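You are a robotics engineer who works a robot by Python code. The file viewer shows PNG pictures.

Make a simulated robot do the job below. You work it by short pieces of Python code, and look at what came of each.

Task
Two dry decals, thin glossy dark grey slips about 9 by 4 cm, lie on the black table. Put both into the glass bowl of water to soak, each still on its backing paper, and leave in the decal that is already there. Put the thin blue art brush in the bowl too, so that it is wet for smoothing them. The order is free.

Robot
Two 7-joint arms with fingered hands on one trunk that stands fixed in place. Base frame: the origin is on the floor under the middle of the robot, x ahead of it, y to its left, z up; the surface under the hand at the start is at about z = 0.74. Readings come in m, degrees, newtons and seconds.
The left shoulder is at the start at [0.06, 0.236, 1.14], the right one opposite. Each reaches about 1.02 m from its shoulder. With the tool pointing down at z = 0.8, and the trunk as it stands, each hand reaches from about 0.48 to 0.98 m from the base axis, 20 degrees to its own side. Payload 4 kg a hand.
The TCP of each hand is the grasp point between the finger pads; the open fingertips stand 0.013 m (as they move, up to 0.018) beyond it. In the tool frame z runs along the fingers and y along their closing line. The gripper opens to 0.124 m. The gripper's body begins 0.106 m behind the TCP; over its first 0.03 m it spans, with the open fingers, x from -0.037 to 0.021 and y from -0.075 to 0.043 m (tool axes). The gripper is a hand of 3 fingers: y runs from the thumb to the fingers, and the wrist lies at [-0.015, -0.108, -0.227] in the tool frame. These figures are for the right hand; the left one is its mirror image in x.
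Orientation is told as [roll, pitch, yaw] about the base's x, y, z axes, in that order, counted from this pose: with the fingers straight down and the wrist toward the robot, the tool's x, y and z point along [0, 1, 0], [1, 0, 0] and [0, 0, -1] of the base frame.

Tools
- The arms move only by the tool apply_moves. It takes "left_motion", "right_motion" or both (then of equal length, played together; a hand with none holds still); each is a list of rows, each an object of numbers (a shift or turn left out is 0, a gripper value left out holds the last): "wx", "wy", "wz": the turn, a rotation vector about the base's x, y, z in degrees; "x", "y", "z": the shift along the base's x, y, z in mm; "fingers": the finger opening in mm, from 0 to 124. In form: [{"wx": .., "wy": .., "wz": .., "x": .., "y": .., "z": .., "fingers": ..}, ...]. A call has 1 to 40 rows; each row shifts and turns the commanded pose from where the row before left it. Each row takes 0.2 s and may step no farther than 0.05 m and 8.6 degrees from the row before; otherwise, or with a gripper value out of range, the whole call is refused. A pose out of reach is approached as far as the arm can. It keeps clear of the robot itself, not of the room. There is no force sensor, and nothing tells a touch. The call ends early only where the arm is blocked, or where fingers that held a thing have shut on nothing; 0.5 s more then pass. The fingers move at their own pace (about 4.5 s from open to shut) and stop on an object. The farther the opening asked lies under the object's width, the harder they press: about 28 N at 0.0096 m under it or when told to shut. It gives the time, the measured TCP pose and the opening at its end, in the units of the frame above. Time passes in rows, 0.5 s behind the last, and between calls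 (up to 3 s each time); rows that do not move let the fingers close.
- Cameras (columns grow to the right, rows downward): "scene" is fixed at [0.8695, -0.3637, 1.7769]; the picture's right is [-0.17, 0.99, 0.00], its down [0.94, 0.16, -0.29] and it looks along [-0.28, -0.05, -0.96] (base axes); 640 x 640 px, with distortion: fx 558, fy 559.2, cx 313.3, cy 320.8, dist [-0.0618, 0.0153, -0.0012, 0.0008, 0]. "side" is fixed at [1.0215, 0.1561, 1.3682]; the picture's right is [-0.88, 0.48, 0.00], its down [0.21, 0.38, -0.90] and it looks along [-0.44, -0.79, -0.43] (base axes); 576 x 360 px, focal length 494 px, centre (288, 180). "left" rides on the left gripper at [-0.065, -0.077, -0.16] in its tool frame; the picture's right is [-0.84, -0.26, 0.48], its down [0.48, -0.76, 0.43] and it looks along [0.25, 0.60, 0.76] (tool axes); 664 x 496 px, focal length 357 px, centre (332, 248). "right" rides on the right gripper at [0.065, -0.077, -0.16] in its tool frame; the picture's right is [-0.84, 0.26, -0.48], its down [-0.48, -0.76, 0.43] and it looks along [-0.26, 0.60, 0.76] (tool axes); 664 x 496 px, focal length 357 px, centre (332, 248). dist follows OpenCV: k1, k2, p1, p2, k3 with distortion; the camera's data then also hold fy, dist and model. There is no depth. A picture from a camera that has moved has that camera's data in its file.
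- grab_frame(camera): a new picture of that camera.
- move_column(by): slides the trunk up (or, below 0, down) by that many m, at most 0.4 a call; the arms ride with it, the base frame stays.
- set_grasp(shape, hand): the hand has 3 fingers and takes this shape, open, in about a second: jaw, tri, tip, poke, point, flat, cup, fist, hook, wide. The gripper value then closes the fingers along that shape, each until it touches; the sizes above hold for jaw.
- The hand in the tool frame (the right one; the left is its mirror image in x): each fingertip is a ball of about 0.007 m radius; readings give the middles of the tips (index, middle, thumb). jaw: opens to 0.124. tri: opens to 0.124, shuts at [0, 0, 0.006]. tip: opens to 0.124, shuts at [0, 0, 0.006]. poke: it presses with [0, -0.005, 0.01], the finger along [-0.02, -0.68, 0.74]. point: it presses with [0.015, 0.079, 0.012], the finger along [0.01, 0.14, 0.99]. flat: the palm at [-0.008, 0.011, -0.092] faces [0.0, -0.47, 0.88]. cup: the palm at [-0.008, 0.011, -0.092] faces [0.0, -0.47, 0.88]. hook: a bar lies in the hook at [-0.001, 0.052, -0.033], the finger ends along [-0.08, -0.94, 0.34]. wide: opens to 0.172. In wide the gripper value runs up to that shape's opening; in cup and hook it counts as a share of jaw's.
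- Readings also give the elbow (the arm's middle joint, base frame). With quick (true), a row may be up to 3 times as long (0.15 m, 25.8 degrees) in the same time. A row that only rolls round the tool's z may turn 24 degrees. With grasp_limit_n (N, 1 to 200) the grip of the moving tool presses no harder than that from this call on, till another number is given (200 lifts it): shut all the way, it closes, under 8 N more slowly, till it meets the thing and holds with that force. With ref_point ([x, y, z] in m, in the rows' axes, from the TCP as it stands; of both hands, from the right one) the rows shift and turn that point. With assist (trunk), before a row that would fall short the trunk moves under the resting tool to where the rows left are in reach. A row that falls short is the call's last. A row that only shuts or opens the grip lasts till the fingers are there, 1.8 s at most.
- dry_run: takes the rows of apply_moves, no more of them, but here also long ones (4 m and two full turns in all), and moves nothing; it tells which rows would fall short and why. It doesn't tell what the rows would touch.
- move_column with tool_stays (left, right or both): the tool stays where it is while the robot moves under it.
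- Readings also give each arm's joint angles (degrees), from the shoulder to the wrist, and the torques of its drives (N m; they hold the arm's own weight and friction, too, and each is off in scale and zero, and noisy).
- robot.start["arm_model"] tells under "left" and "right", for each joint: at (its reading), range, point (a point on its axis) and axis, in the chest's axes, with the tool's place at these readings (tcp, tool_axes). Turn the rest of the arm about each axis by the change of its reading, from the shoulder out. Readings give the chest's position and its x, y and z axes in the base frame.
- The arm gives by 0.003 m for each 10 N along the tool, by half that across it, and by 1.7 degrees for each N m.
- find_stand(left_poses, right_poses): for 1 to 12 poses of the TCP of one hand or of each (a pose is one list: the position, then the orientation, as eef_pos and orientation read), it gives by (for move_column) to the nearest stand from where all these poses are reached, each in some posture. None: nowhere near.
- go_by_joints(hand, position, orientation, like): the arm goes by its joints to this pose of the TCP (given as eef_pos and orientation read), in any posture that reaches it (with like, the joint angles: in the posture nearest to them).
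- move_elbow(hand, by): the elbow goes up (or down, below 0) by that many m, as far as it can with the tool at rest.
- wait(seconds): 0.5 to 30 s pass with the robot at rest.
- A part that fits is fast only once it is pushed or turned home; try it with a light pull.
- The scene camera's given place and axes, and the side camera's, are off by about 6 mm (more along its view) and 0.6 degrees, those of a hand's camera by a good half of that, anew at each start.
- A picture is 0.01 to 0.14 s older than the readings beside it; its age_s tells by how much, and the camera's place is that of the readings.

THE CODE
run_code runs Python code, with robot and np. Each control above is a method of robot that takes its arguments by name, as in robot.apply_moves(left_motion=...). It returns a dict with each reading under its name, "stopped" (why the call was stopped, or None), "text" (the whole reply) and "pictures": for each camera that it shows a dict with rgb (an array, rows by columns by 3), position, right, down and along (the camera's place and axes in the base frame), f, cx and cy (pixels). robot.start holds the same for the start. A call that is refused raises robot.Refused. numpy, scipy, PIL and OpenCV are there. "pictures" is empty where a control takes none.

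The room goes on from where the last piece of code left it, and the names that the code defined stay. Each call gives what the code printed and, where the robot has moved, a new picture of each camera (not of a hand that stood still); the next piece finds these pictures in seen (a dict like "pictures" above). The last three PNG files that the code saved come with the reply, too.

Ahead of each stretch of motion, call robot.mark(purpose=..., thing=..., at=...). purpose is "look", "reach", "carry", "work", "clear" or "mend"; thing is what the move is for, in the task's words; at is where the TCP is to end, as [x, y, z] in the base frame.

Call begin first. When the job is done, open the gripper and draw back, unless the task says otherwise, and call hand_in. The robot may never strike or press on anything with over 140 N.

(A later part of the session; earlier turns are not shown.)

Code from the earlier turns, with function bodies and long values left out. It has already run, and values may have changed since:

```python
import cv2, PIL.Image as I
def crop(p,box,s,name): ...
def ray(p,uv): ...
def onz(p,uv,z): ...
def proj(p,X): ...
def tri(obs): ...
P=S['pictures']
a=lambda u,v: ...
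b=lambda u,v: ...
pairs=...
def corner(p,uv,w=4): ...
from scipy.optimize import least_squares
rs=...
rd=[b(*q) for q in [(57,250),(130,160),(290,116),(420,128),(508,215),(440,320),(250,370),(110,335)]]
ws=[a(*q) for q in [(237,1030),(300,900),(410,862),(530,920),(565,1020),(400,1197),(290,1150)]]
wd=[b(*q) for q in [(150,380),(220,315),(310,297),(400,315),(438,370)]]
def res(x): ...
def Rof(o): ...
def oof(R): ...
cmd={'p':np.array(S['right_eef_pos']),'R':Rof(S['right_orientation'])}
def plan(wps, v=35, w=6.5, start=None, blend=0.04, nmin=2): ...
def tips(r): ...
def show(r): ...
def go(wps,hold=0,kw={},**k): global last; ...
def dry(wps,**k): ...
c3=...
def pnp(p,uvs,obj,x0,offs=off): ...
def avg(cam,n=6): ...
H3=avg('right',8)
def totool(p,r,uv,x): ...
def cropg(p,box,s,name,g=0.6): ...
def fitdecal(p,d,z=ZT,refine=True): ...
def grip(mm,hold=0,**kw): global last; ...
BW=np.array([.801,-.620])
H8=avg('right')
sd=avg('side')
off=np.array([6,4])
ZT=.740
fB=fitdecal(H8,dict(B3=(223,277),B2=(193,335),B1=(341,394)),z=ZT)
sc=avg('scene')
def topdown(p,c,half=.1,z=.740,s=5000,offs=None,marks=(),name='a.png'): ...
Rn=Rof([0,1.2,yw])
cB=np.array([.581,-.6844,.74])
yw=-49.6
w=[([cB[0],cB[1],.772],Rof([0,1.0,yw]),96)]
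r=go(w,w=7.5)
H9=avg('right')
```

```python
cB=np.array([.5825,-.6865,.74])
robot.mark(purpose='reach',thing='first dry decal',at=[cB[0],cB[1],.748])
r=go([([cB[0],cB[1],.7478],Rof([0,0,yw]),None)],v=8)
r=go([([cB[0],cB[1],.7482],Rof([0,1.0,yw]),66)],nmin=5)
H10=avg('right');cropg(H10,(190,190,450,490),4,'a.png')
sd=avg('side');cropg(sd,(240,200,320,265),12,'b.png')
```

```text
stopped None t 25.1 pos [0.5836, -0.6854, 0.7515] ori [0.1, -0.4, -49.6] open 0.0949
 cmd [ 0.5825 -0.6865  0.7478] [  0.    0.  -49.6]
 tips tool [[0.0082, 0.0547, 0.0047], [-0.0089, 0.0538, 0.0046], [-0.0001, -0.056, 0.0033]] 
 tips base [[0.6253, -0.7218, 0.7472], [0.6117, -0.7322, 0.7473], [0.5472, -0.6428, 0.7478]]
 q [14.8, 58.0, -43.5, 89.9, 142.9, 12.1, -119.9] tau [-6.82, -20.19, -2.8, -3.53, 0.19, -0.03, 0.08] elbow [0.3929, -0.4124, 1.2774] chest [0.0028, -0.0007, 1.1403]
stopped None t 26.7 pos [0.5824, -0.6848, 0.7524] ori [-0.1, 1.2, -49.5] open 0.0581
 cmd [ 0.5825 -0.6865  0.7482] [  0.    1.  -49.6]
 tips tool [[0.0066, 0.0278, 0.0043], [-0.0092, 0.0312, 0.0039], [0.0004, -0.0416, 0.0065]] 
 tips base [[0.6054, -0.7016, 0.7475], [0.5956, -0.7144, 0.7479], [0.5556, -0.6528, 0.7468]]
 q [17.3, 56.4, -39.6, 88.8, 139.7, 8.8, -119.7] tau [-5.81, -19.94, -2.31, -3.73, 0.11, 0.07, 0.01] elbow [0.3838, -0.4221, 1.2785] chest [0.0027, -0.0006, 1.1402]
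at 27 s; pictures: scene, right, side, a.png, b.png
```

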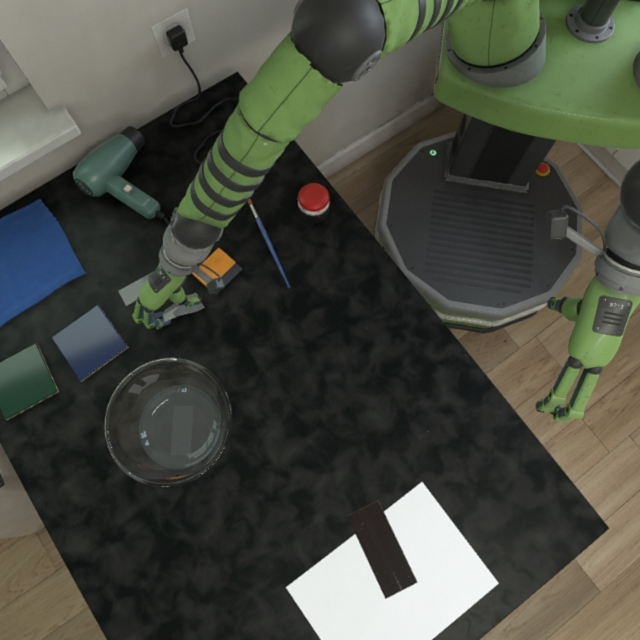

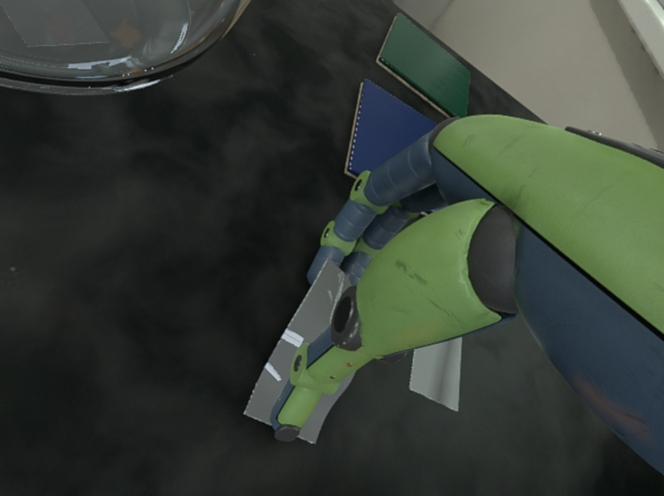

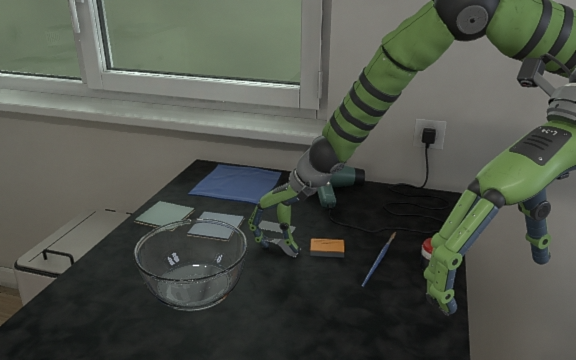

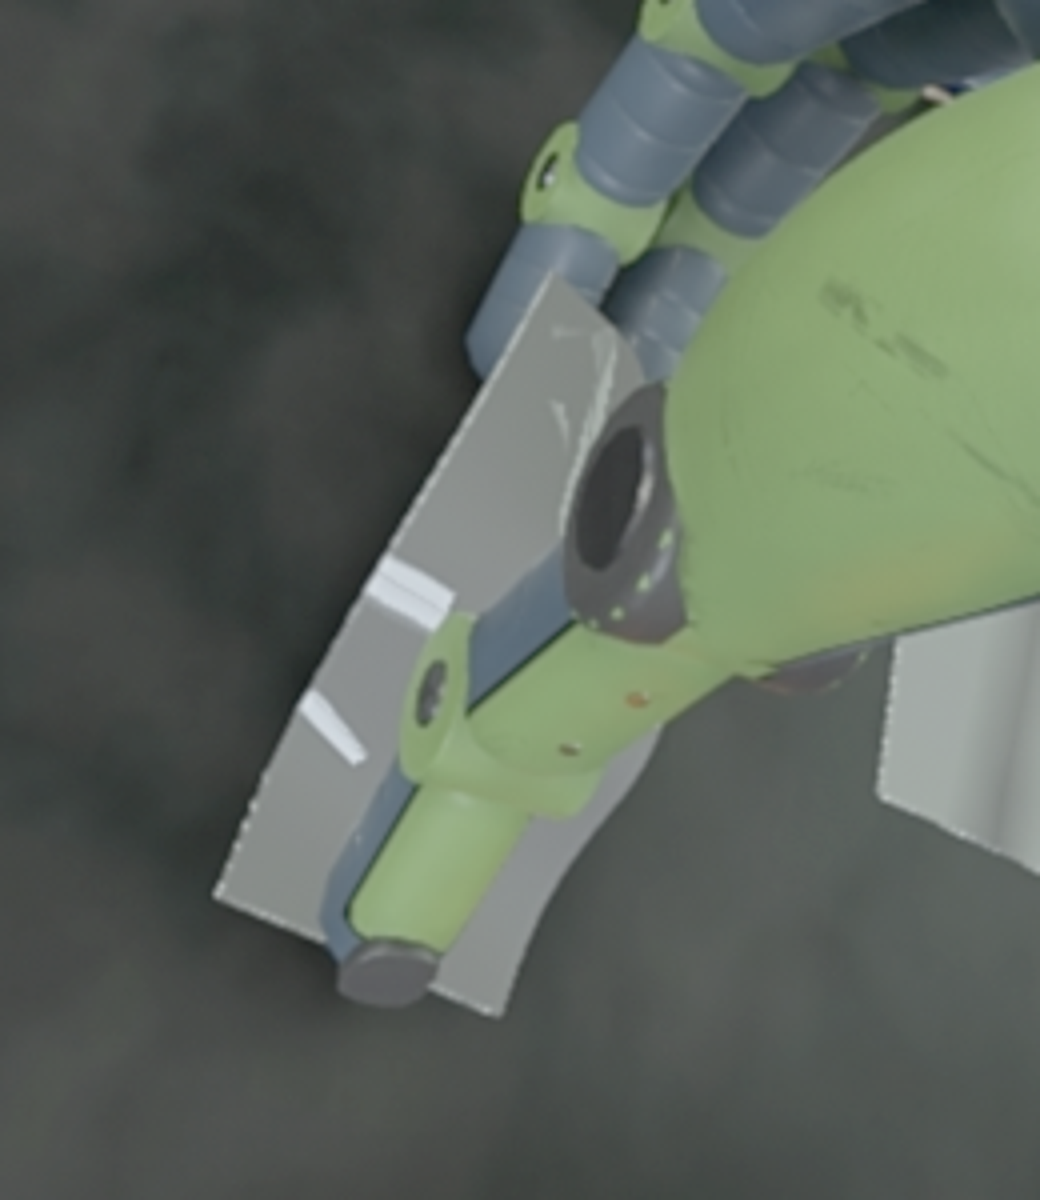

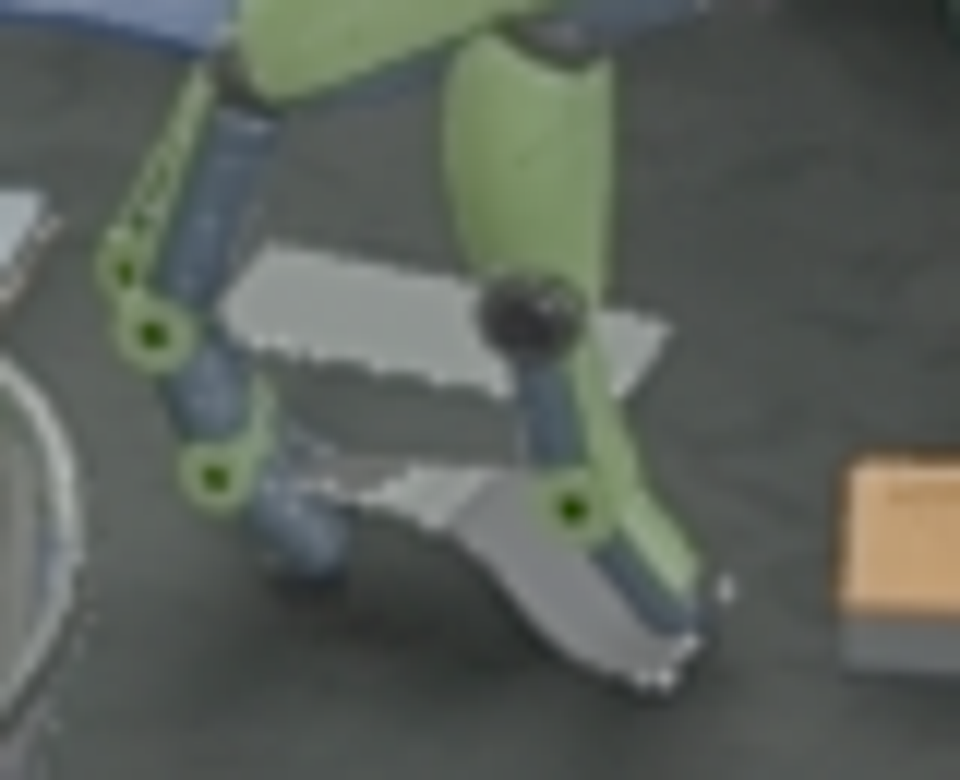

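```python
F=tips(r)[:2].mean(0);print(F)
def tcp_for(F,R,op): return F-R@np.array([-.0005,op/2000+.007,.0047])
R1=Rof([0,16,yw]);F1=np.array([F[0],F[1],.7485])
robot.mark(purpose='reach',thing='first dry decal',at=tcp_for(F1,R1,0).tolist())
r=go([(tcp_for(F1,R1,42),R1,42)],nmin=6)
H11=avg('right');cropg(H11,(190,190,450,490),4,'a.png')
sd=avg('side');cropg(sd,(240,200,320,265),12,'b.png')
```

```text
[ 0.6005 -0.708   0.7477]
clock: 28.5
left_eef_pos: [0.6515, -0.0962, 1.0753]
left_orientation: [0.2, 0.1, 0.0]
left_opening: 0.1235
left_shape: jaw
left_fingertips: [[-0.0076, 0.0686, 0.0052], [0.0091, 0.0696, 0.0047], [-0.0006, -0.0693, 0.0024]]
left_joint angles: [-44.5, 42.8, -12.2, 90.1, -49.9, 36.9, 68.3]
left_joint torques: [-5.3, -18.53, 2.98, -6.96, -0.11, 0.03, 0.27]
left_elbow: [0.2786, 0.1363, 1.4571]
right_eef_pos: [0.5833, -0.6856, 0.7616]
right_orientation: [-0.2, 16.0, -49.7]
right_opening: 0.0424
right_shape: jaw
right_fingertips: [[0.0086, 0.028, 0.0052], [-0.009, 0.0277, 0.0055], [-0.0003, -0.0298, 0.0083]]
right_joint angles: [45.3, 51.7, 4.6, 75.1, 130.8, -24.9, -136.2]
right_joint torques: [-7.07, -27.76, 3.25, -6.39, 0.12, 0.32, 0.07]
right_elbow: [0.3009, -0.5304, 1.2607]
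right joints allow a turn about the tool's z of: [80.0, -20.0]
trunk travel left (down, up): [-0.503, 0.087]
chest position: [0.0017, -0.002, 1.141]
chest axes: [[1.0, -0.0001, -0.0022], [0.0001, 1.0, 0.0019], [0.0022, -0.0019, 1.0]]
stopped in row 6 (right hand): the held thing left the tool; the commanded pose is now the measured one
stopped stopped in row 6 (right hand): the held thing left the tool; the commanded pose is now the measured one t 28.5 pos [0.5833, -0.6856, 0.7616] ori [-0.2, 16.0, -49.7] open 0.0424
 cmd [ 0.5843 -0.6882  0.7607] [ -0.   16.  -49.6]
 tips tool [[0.0086, 0.028, 0.0052], [-0.009, 0.0277, 0.0055], [-0.0003, -0.0298, 0.0083]] 
 tips base [[0.6063, -0.6995, 0.7489], [0.5927, -0.7106, 0.7487], [0.563, -0.6622, 0.7618]]
 q [45.3, 51.7, 4.6, 75.1, 130.8, -24.9, -136.2] tau [-7.07, -27.76, 3.25, -6.39, 0.12, 0.32, 0.07] elbow [0.3009, -0.5304, 1.2607] chest [0.0017, -0.002, 1.141]
at 28 s; pictures: scene, right, side, a.png, b.png
```

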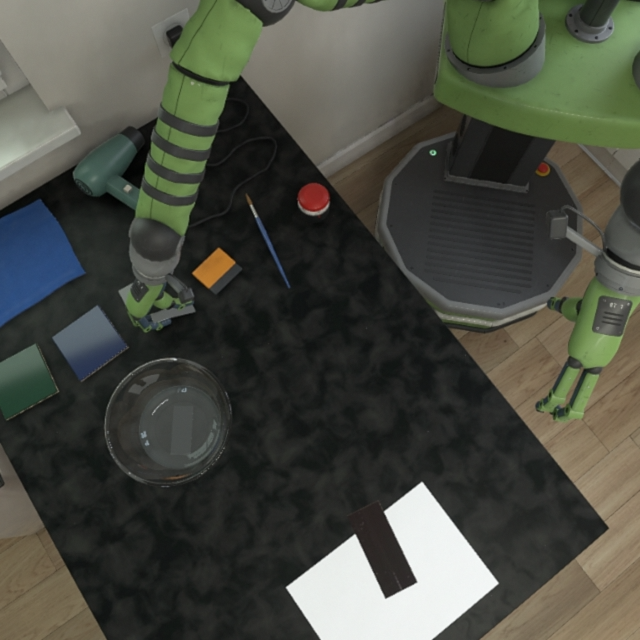

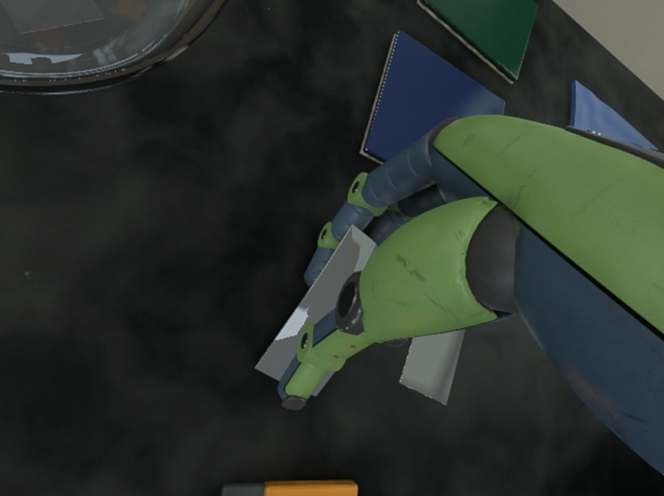

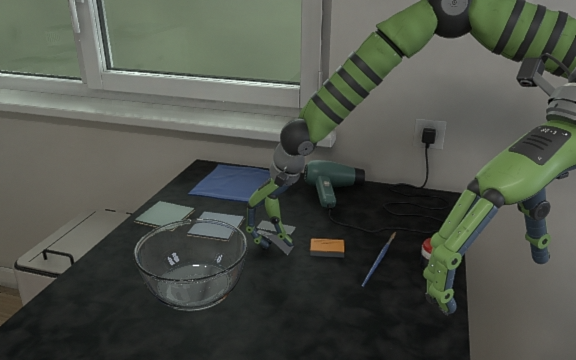

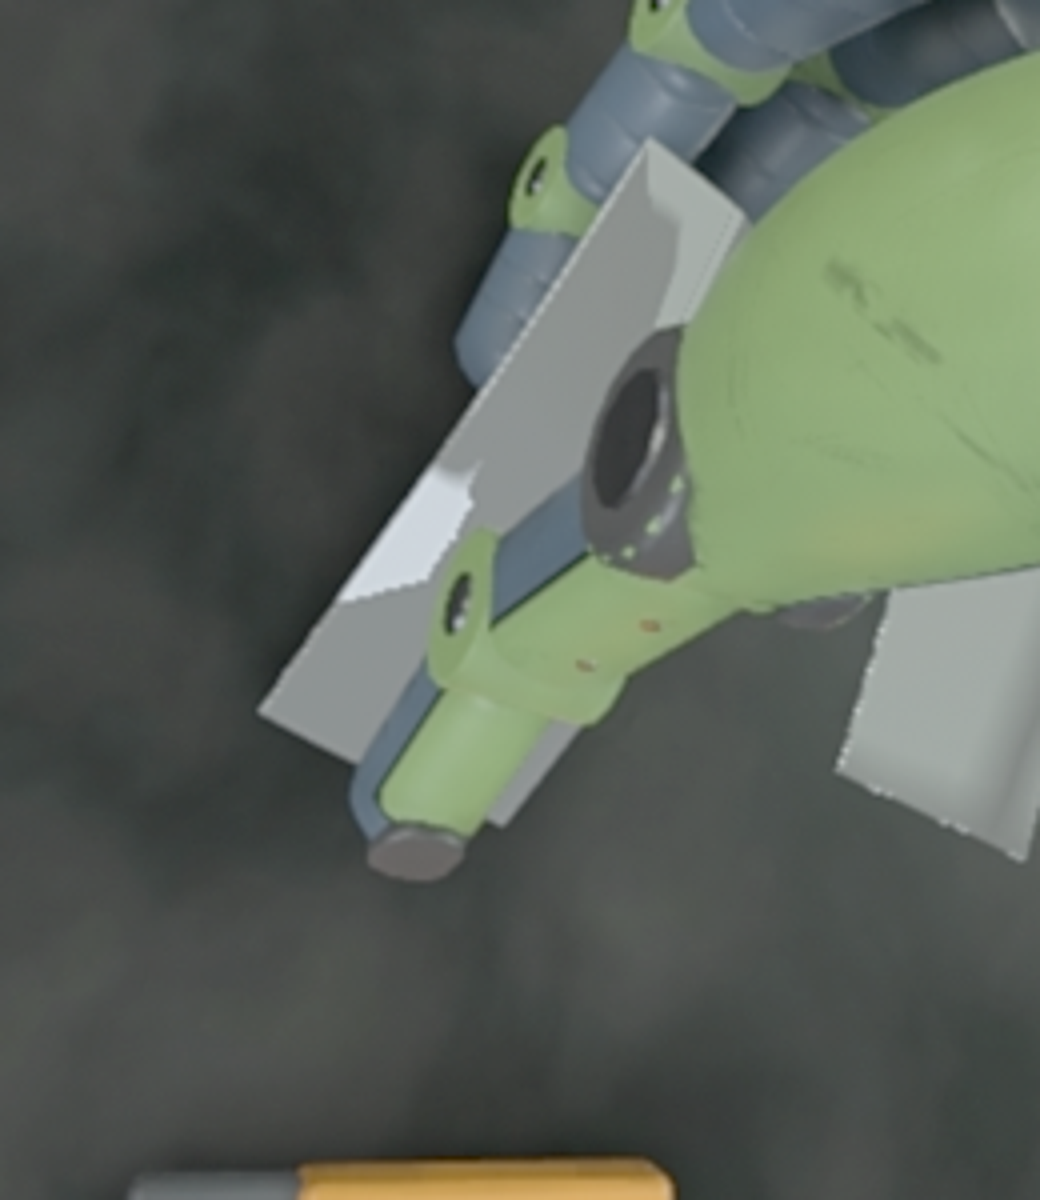

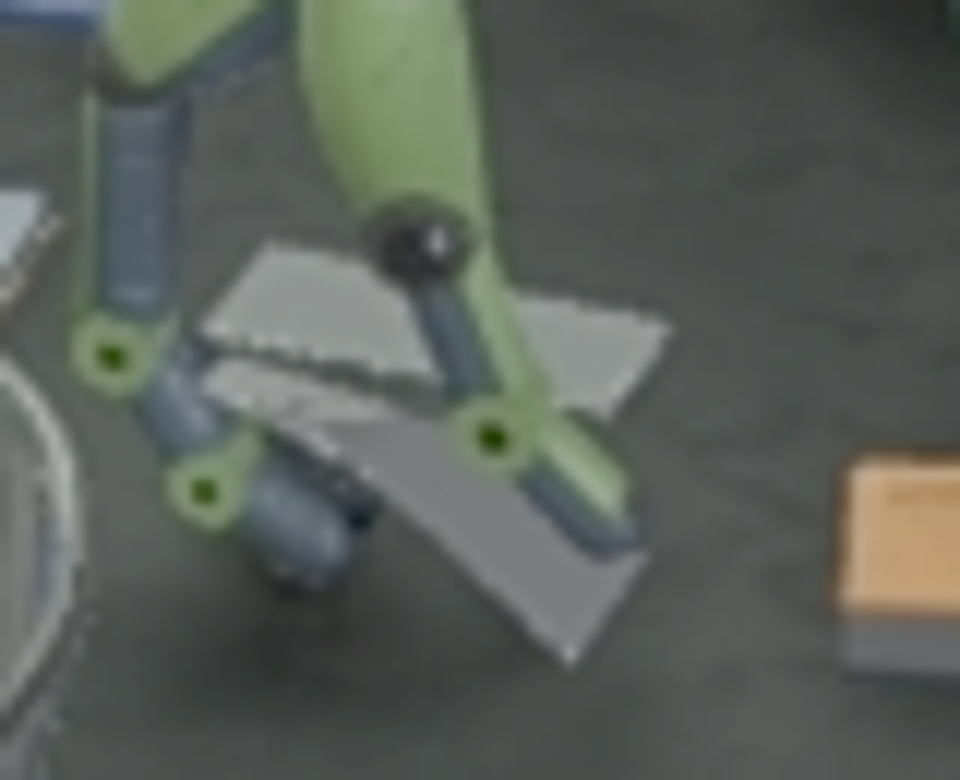

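```python
def sync(r):
    cmd['p']=np.array(r['right_eef_pos'],float);cmd['R']=Rof(r['right_orientation'])
sync(r)
_go=go
def go(*a_,**k):
    r=_go(*a_,**k)
    if r['stopped']: sync(r)
    return r
F1=tips(r)[:2].mean(0)+[-.003,.0035,.004]
r=go([(tcp_for(F1,cmd['R'],0),cmd['R'],0)],nmin=8,hold=2)
H12=avg('right');cropg(H12,(190,190,450,490),4,'a.png')
sd=avg('side');cropg(sd,(240,200,320,265),12,'b.png')
```

```text
stopped None t 32.0 pos [0.5934, -0.6982, 0.7584] ori [-0.1, 16.0, -49.7] open 0.0
 cmd [ 0.5934 -0.6971  0.7592] [ -0.2  16.  -49.7]
 tips tool [[0.0074, 0.0022, 0.005], [-0.0095, 0.0022, 0.005], [-0.0003, -0.0112, 0.0074]] 
 tips base [[0.5995, -0.694, 0.753], [0.5866, -0.7049, 0.753], [0.5849, -0.6886, 0.7544]]
 q [46.6, 53.8, 6.8, 70.5, 131.6, -27.3, -139.0] tau [-6.9, -27.73, 3.62, -6.53, 0.11, 0.31, 0.07] elbow [0.2977, -0.5391, 1.2437] chest [0.0018, -0.002, 1.141]
at 32 s; pictures: scene, right, side, a.png, b.png
```

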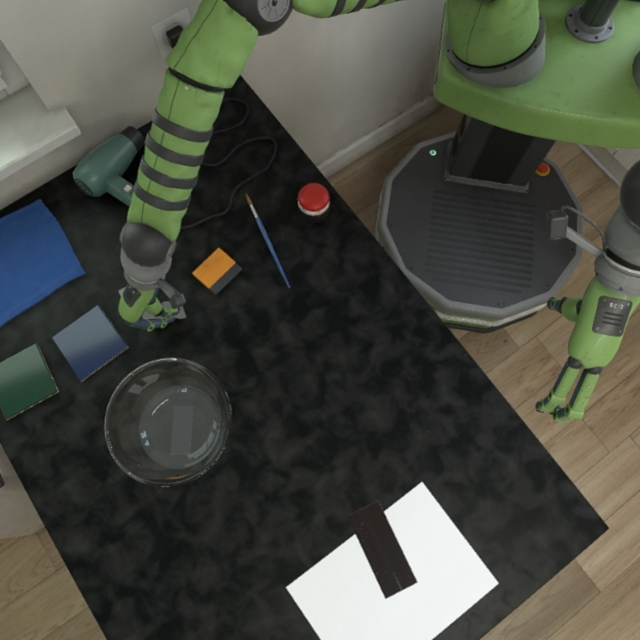

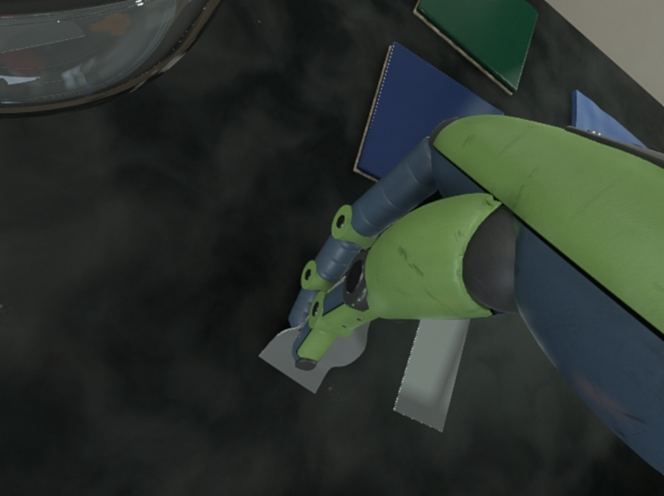

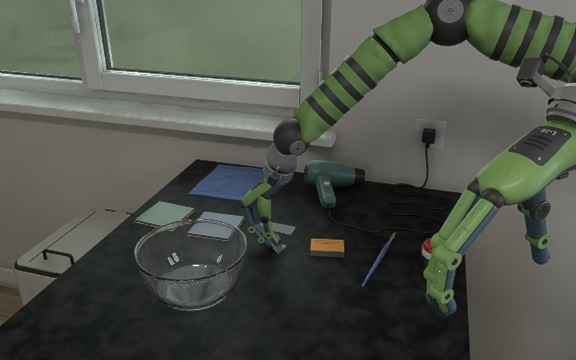

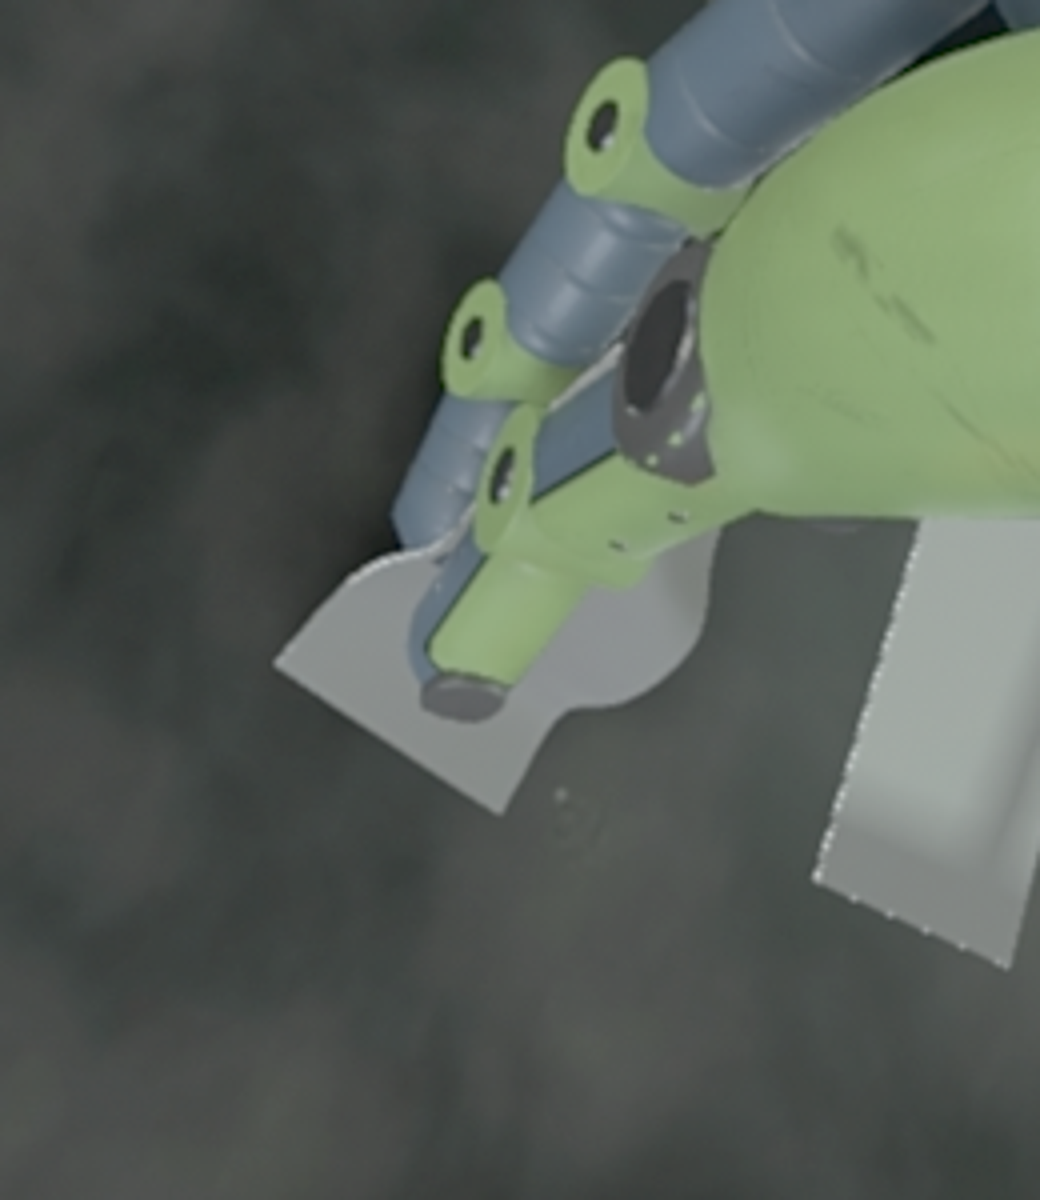

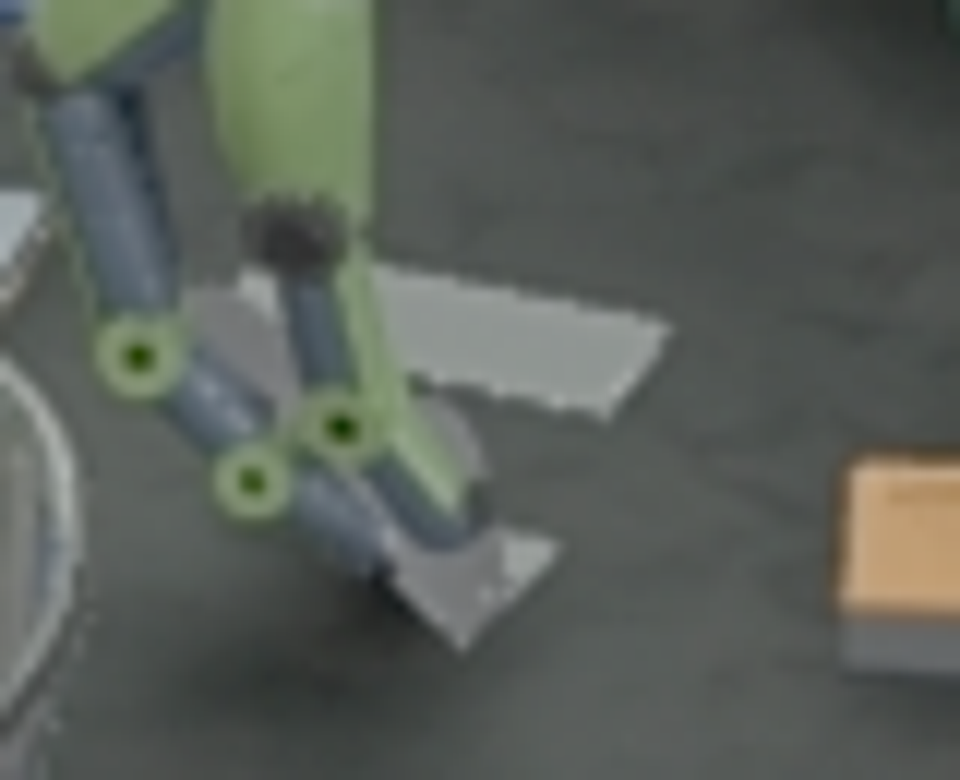

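```python
Rb=Rof([0,-8,-40])
robot.mark(purpose='carry',thing='first dry decal',at=[.808,-.626,.79])
p0=cmd['p']
w=[([p0[0]+.01,p0[1]+.005,.83],Rof([0,10,-48]),None),([.66,-.675,.915],Rof([0,2,-44]),None),([.808,-.626,.915],Rb,None),([.808,-.626,.875],Rb,None)]
dry(w+[([.808,-.626,.79],Rb,None)])
r=go(w,v=30)
sd=avg('side');cropg(sd,(110,130,290,320),5,'b.png')
```

```text
16 every row is in reach
right fingertips at the last pose, as now bent (base frame): [[0.816, -0.622, 0.785], [0.805, -0.636, 0.785], [0.801, -0.621, 0.781]]
stopped None t 35.6 pos [0.8085, -0.6267, 0.8748] ori [-0.1, -8.2, -40.1] open 0.0
 cmd [ 0.808 -0.626  0.875] [ -0.  -8. -40.]
 tips tool [[0.0074, 0.0022, 0.005], [-0.0095, 0.0022, 0.005], [-0.0003, -0.0112, 0.0074]] 
 tips base [[0.8155, -0.6229, 0.8702], [0.8046, -0.6358, 0.8702], [0.8006, -0.6205, 0.8659]]
 q [22.2, 56.7, -8.4, 60.0, 115.1, -18.6, -115.1] tau [-10.37, -28.09, 1.6, -7.83, -0.1, 0.47, 0.14] elbow [0.3847, -0.4285, 1.2687] chest [0.0022, -0.0016, 1.141]
at 36 s; pictures: scene, right, side, b.png
```

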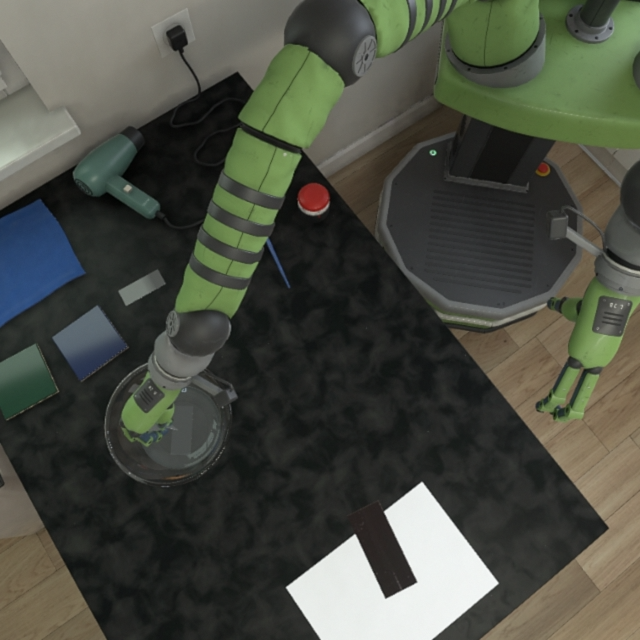

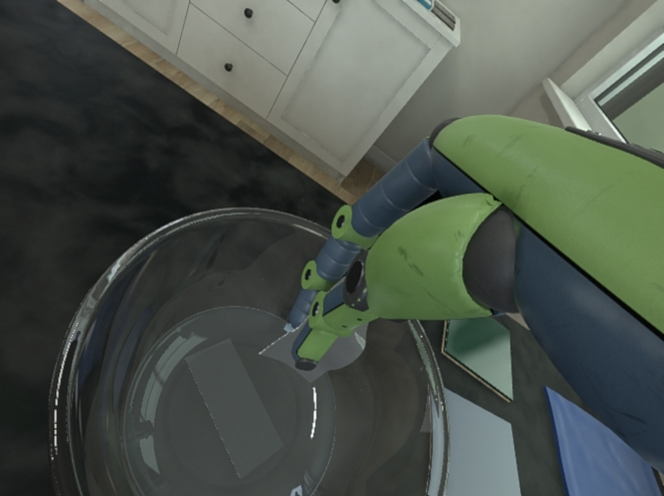

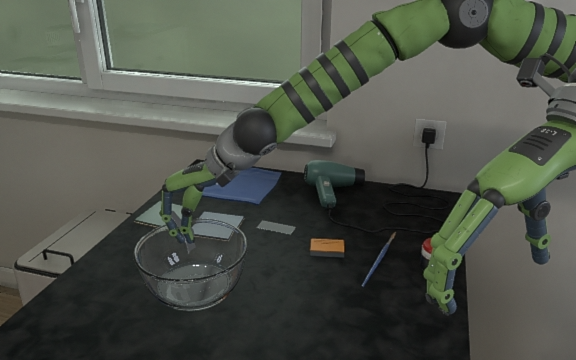

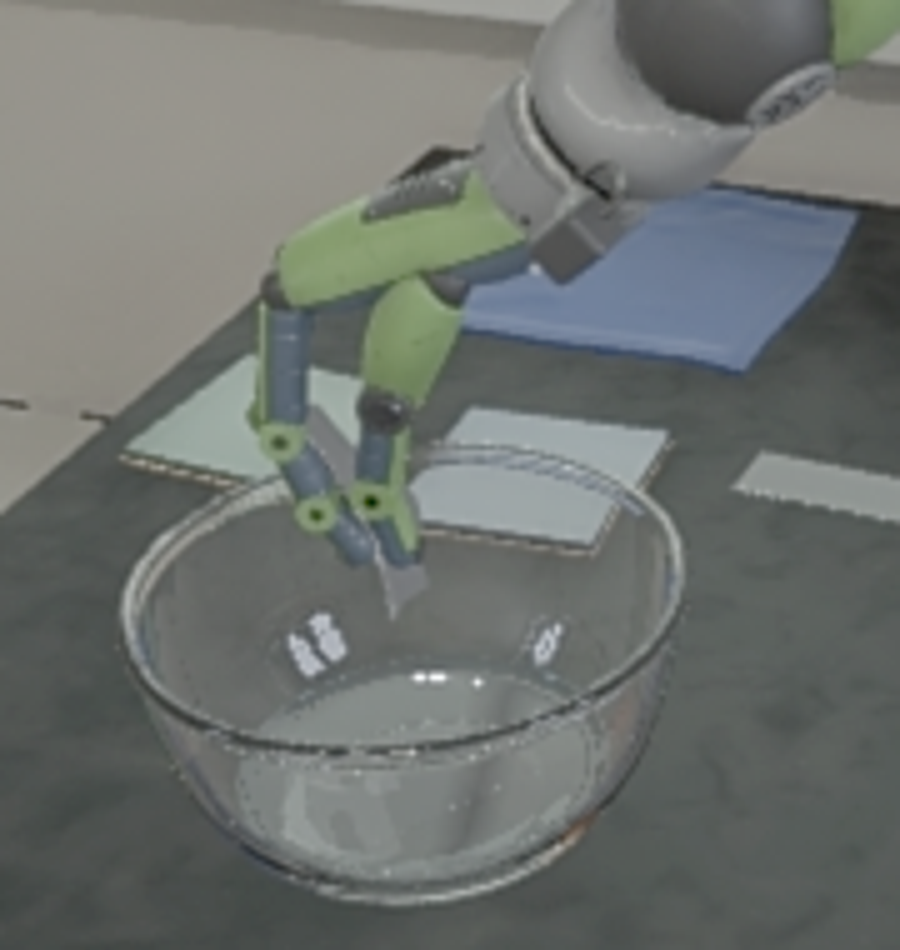

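```python
HB=avg('right');cropg(HB,(30,190,470,496),3,'a.png')
# scene and side corrected by their offset at the decals
dsc=np.mean([onz(H3,np.array(c3[k])+off,.74)-onz(P['scene'],pairs[k][0],.74) for k in('A2','A3','A4')],0)
osd=np.mean([proj(P['side'],onz(H3,np.array(c3[k])+off,.74))[0]-pairs[k][1] for k in('A2','A3','A4')],0)
osc=np.mean([proj(P['scene'],onz(H3,np.array(c3[k])+off,.74))[0]-pairs[k][0] for k in('A2','A3','A4')],0)
print(dsc,osc,osd)
rh=[(49,440),(56,360),(80,305),(130,247),(190,215),(240,207),(300,217),(438,365),(450,430),(446,490),(54,490)]
def res(x):
    f=lambda p,q,o:np.linalg.norm(onz(p,np.array(q)+o,x[2])[:2]-x[:2])-x[3]
    return [f(P['scene'],q,osc) for q in rs]+[f(P['side'],q,osd) for q in rd]+[f(HB,q,off) for q in rh]
o=least_squares(res,[.8,-.63,.84,.11]);print(o.x,o.fun)
wh=[(121,430),(135,368),(180,322),(240,306),(280,316),(335,410),(322,475)]
def res(x):
    f=lambda p,q,o:np.linalg.norm(onz(p,np.array(q)+o,x[2])[:2]-x[:2])-x[3]
    return [f(P['scene'],q,osc) for q in ws]+[f(P['side'],q,osd) for q in wd]+[f(HB,q,off) for q in wh]
o=least_squares(res,[.8,-.63,.77,.07]);print(o.x,o.fun)
for h,s_ in [((186,357),a(443,1138)),((230,338),a(362,1137)),((282,444),a(376,941)),((239,478),a(455,943))]:
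    print(tri([(HB,np.array(h)+off),(P['scene'],np.array(s_)+osc)]),onz(HB,np.array(h)+off,.748))
```

```text
[-0.0088 -0.0067  0.    ] [-2.1429 -4.606 ] [0.6067 0.035 ]
[ 0.7988 -0.623   0.8504  0.1067] [ 0.0016 -0.0012  0.0011 -0.001  -0.0007 -0.0023 -0.003  -0.0037 -0.0017
 -0.0018 -0.0015  0.0001 -0.0008  0.0015 -0.0012 -0.0014 -0.003   0.0022
  0.0032 -0.0009  0.0016  0.0021  0.0016  0.001   0.0005  0.0006  0.0006
  0.0023  0.0016  0.0006  0.0021]
[ 0.8001 -0.6271  0.7558  0.0757] [-0.0006  0.003   0.0026  0.0012 -0.0001 -0.0022 -0.0051 -0.001   0.0014
 -0.0016 -0.0038 -0.0072  0.0027  0.0027  0.0002  0.0005  0.0027  0.0025
  0.0021]
(array([ 0.8431, -0.596 ,  0.7574]), [np.float64(0.0005105323299562162), np.float64(0.0005105323299563504)]) [ 0.8456 -0.5984  0.748 ]
(array([ 0.8492, -0.6332,  0.7534]), [np.float64(0.0006558209306419184), np.float64(0.0006558209306419548)]) [ 0.851 -0.635  0.748]
(array([ 0.7619, -0.65  ,  0.7456]), [np.float64(0.0014076455095494741), np.float64(0.0014076455095495262)]) [ 0.7633 -0.6484  0.748 ]
(array([ 0.7553, -0.6149,  0.7394]), [np.float64(0.0010957286563954387), np.float64(0.0010957286563953712)]) [ 0.757  -0.6114  0.748 ]
at 36 s; pictures: a.png
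```

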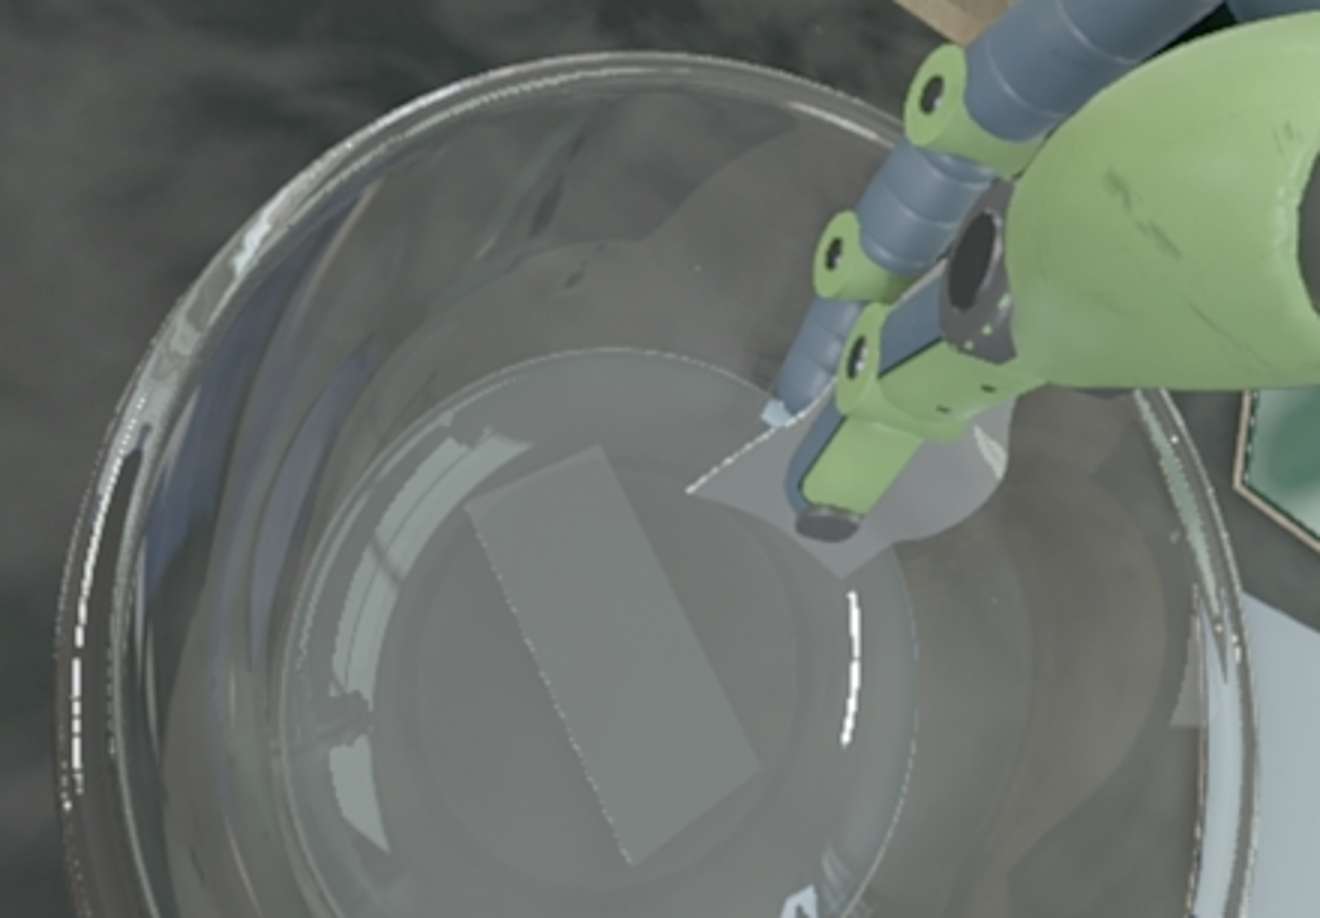

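```python
BW=np.array([.799,-.623]);h=np.array([np.cos(np.radians(-40)),np.sin(np.radians(-40))])
pl=np.r_[BW-.02*h,.785];Rb=Rof([0,0,-40])
robot.mark(purpose='carry',thing='first dry decal',at=pl.tolist())
r=go([(pl,Rb,None)],v=20)
up=np.r_[BW-.005*h,.885]
robot.mark(purpose='clear',thing='first dry decal',at=up.tolist())
r=go([(np.r_[BW-.005*h,.79],Rb,56)],nmin=9)
r=go([(up,Rb,84)],v=25)
sd=avg('side');cropg(sd,(110,130,290,320),5,'b.png')
HB2=avg('right');cropg(HB2,(30,150,470,496),3,'a.png')
```

```text
stopped None t 37.4 pos [0.7847, -0.6108, 0.7854] ori [0.2, 0.0, -40.1] open 0.0
 cmd [ 0.7837 -0.6101  0.785 ] [  0.   0. -40.]
 tips tool [[0.0074, 0.0022, 0.005], [-0.0095, 0.0022, 0.005], [-0.0003, -0.0112, 0.0074]] 
 tips base [[0.7912, -0.6065, 0.7804], [0.7803, -0.6195, 0.7804], [0.776, -0.6038, 0.778]]
 q [27.5, 63.6, -1.9, 56.3, 120.0, -21.8, -123.4] tau [-9.47, -28.67, 2.7, -7.49, 0.04, 0.5, 0.07] elbow [0.3928, -0.4462, 1.211] chest [0.0022, -0.0017, 1.1412]
stopped None t 40.3 pos [0.7954, -0.6211, 0.7883] ori [0.2, 0.0, -40.1] open 0.0557
 cmd [ 0.7952 -0.6198  0.79  ] [  0.   0. -40.]
 tips tool [[0.0075, 0.035, 0.0048], [-0.0089, 0.0363, 0.0052], [-0.0001, -0.0363, 0.0072]] 
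 tips base [[0.827, -0.6379, 0.7835], [0.8174, -0.6513, 0.7831], [0.7676, -0.5978, 0.7811]]
 q [29.5, 65.6, 2.2, 50.8, 121.7, -24.9, -128.8] tau [-9.51, -29.1, 2.98, -7.69, 0.04, 0.44, 0.07] elbow [0.3882, -0.4555, 1.1975] chest [0.0022, -0.0017, 1.1412]
stopped None t 42.0 pos [0.7954, -0.6217, 0.8834] ori [0.2, 0.0, -40.1] open 0.0846
 cmd [ 0.7952 -0.6198  0.885 ] [  0.   0. -40.]
 tips tool [[0.0076, 0.049, 0.0047], [-0.009, 0.0495, 0.0057], [0.0001, -0.0499, 0.0051]] 
 tips base [[0.8378, -0.6474, 0.8787], [0.8275, -0.6605, 0.8777], [0.7573, -0.5895, 0.8783]]
 q [28.8, 56.7, 5.5, 54.7, 124.5, -30.6, -133.4] tau [-9.75, -29.42, 3.52, -7.93, 0.03, 0.45, 0.09] elbow [0.3704, -0.4537, 1.2566] chest [0.0022, -0.0017, 1.141]
at 42 s; pictures: scene, right, side, b.png, a.png
```

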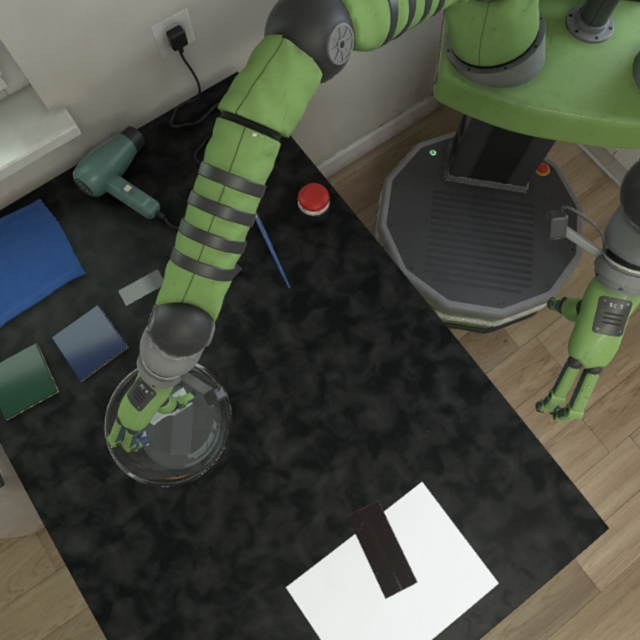

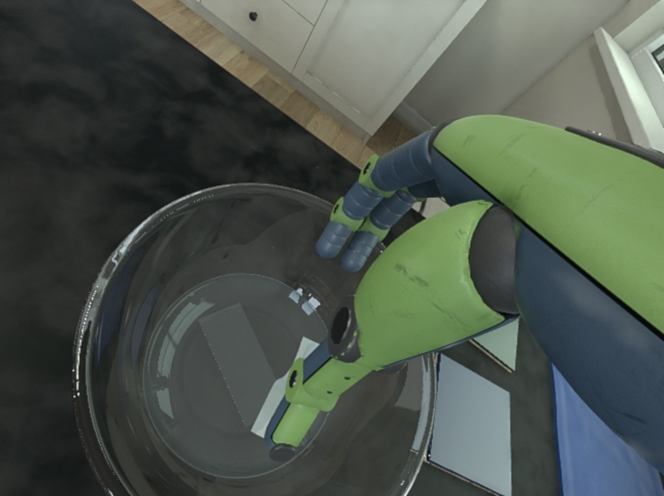

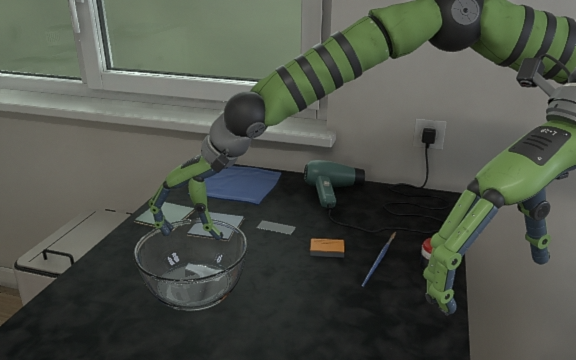

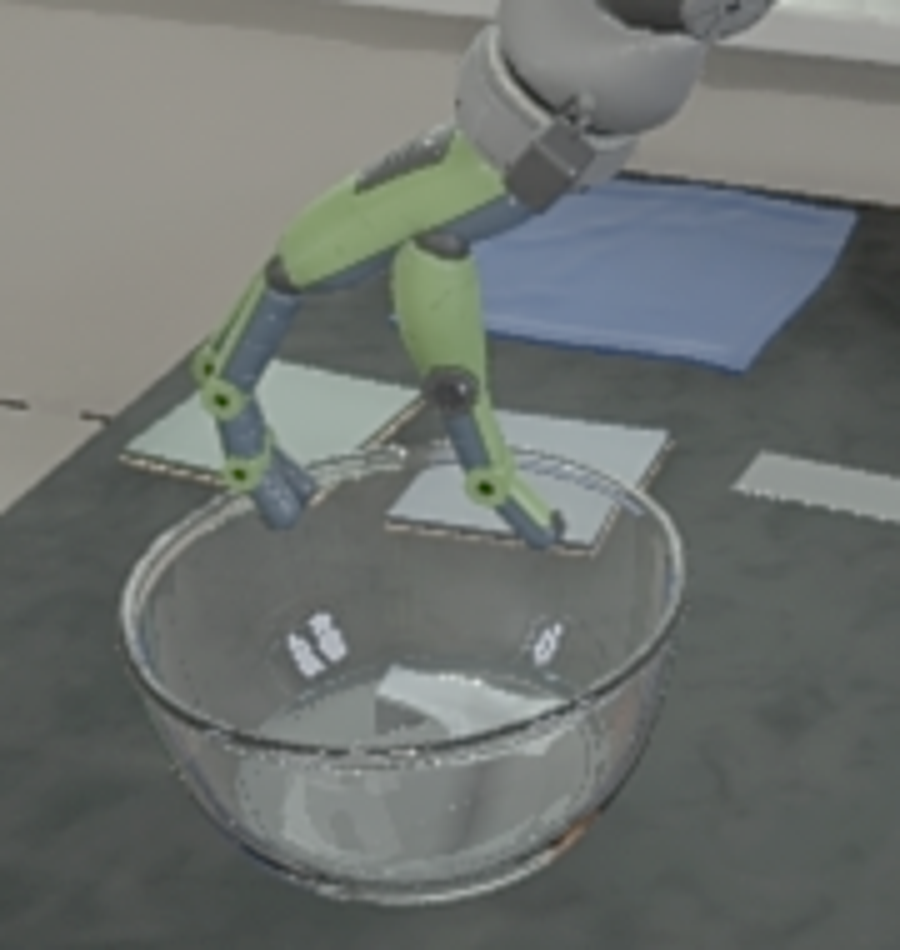

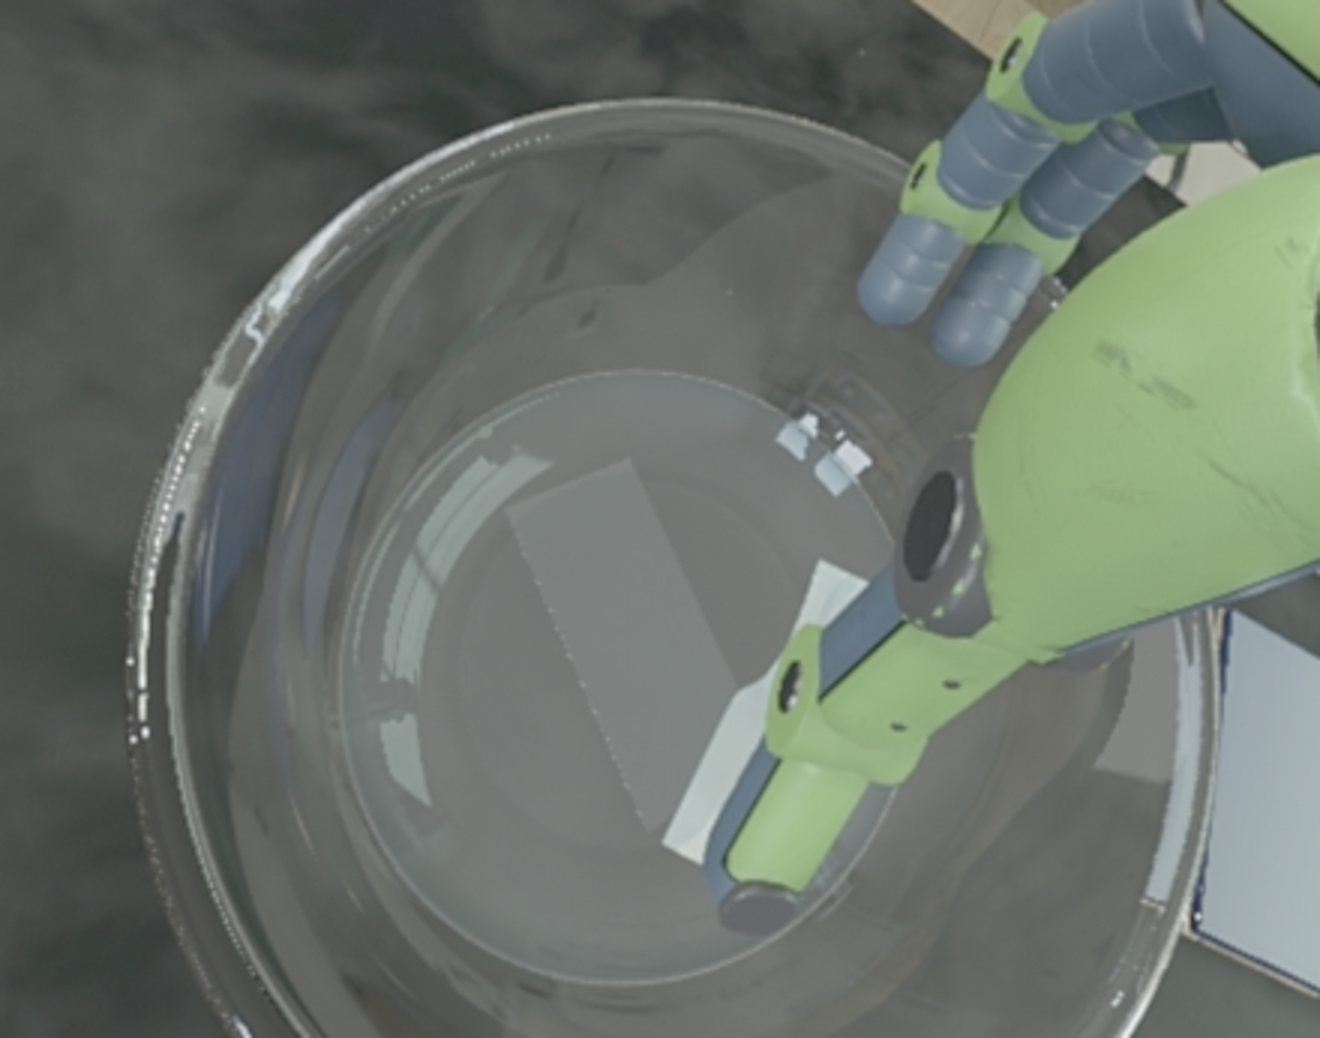

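```python
cA=np.array([.5425,-.7725,.74]);yw=-48.7
robot.mark(purpose='reach',thing='second dry decal',at=[cA[0],cA[1],.748])
Ra=Rof([0,0,yw])
w=[([.76,-.645,.905],Rof([0,0,-42]),98),([.61,-.735,.895],Rof([0,0,-47]),98),([cA[0],cA[1],.81],Ra,98),([cA[0],cA[1],.772],Ra,98)]
r=go(w)
H9=avg('right');topdown(H9,cA,marks=tips(r))
sc=avg('scene');cropg(sc,(95,345,245,495),7,'b.png')
sd=avg('side');cropg(sd,(125,210,255,320),8,'c.png')
```

```text
stopped None t 45.1 pos [0.5421, -0.7748, 0.7718] ori [0.2, -0.1, -48.6] open 0.0961
 cmd [ 0.5425 -0.7725  0.772 ] [  0.    0.  -48.7]
 tips tool [[0.0086, 0.0549, 0.005], [-0.0095, 0.0551, 0.0046], [-0.0006, -0.0571, 0.0035]] 
 tips base [[0.5849, -0.8103, 0.7669], [0.5714, -0.8224, 0.7673], [0.5039, -0.7324, 0.7682]]
 q [33.6, 50.5, -27.1, 83.1, 121.4, 6.6, -116.1] tau [-6.83, -26.39, -0.94, -6.38, 0.19, 0.31, 0.1] elbow [0.3235, -0.4994, 1.2851] chest [0.0017, -0.0019, 1.1412]
at 45 s; pictures: scene, right, side, a.png, b.png, c.png
```

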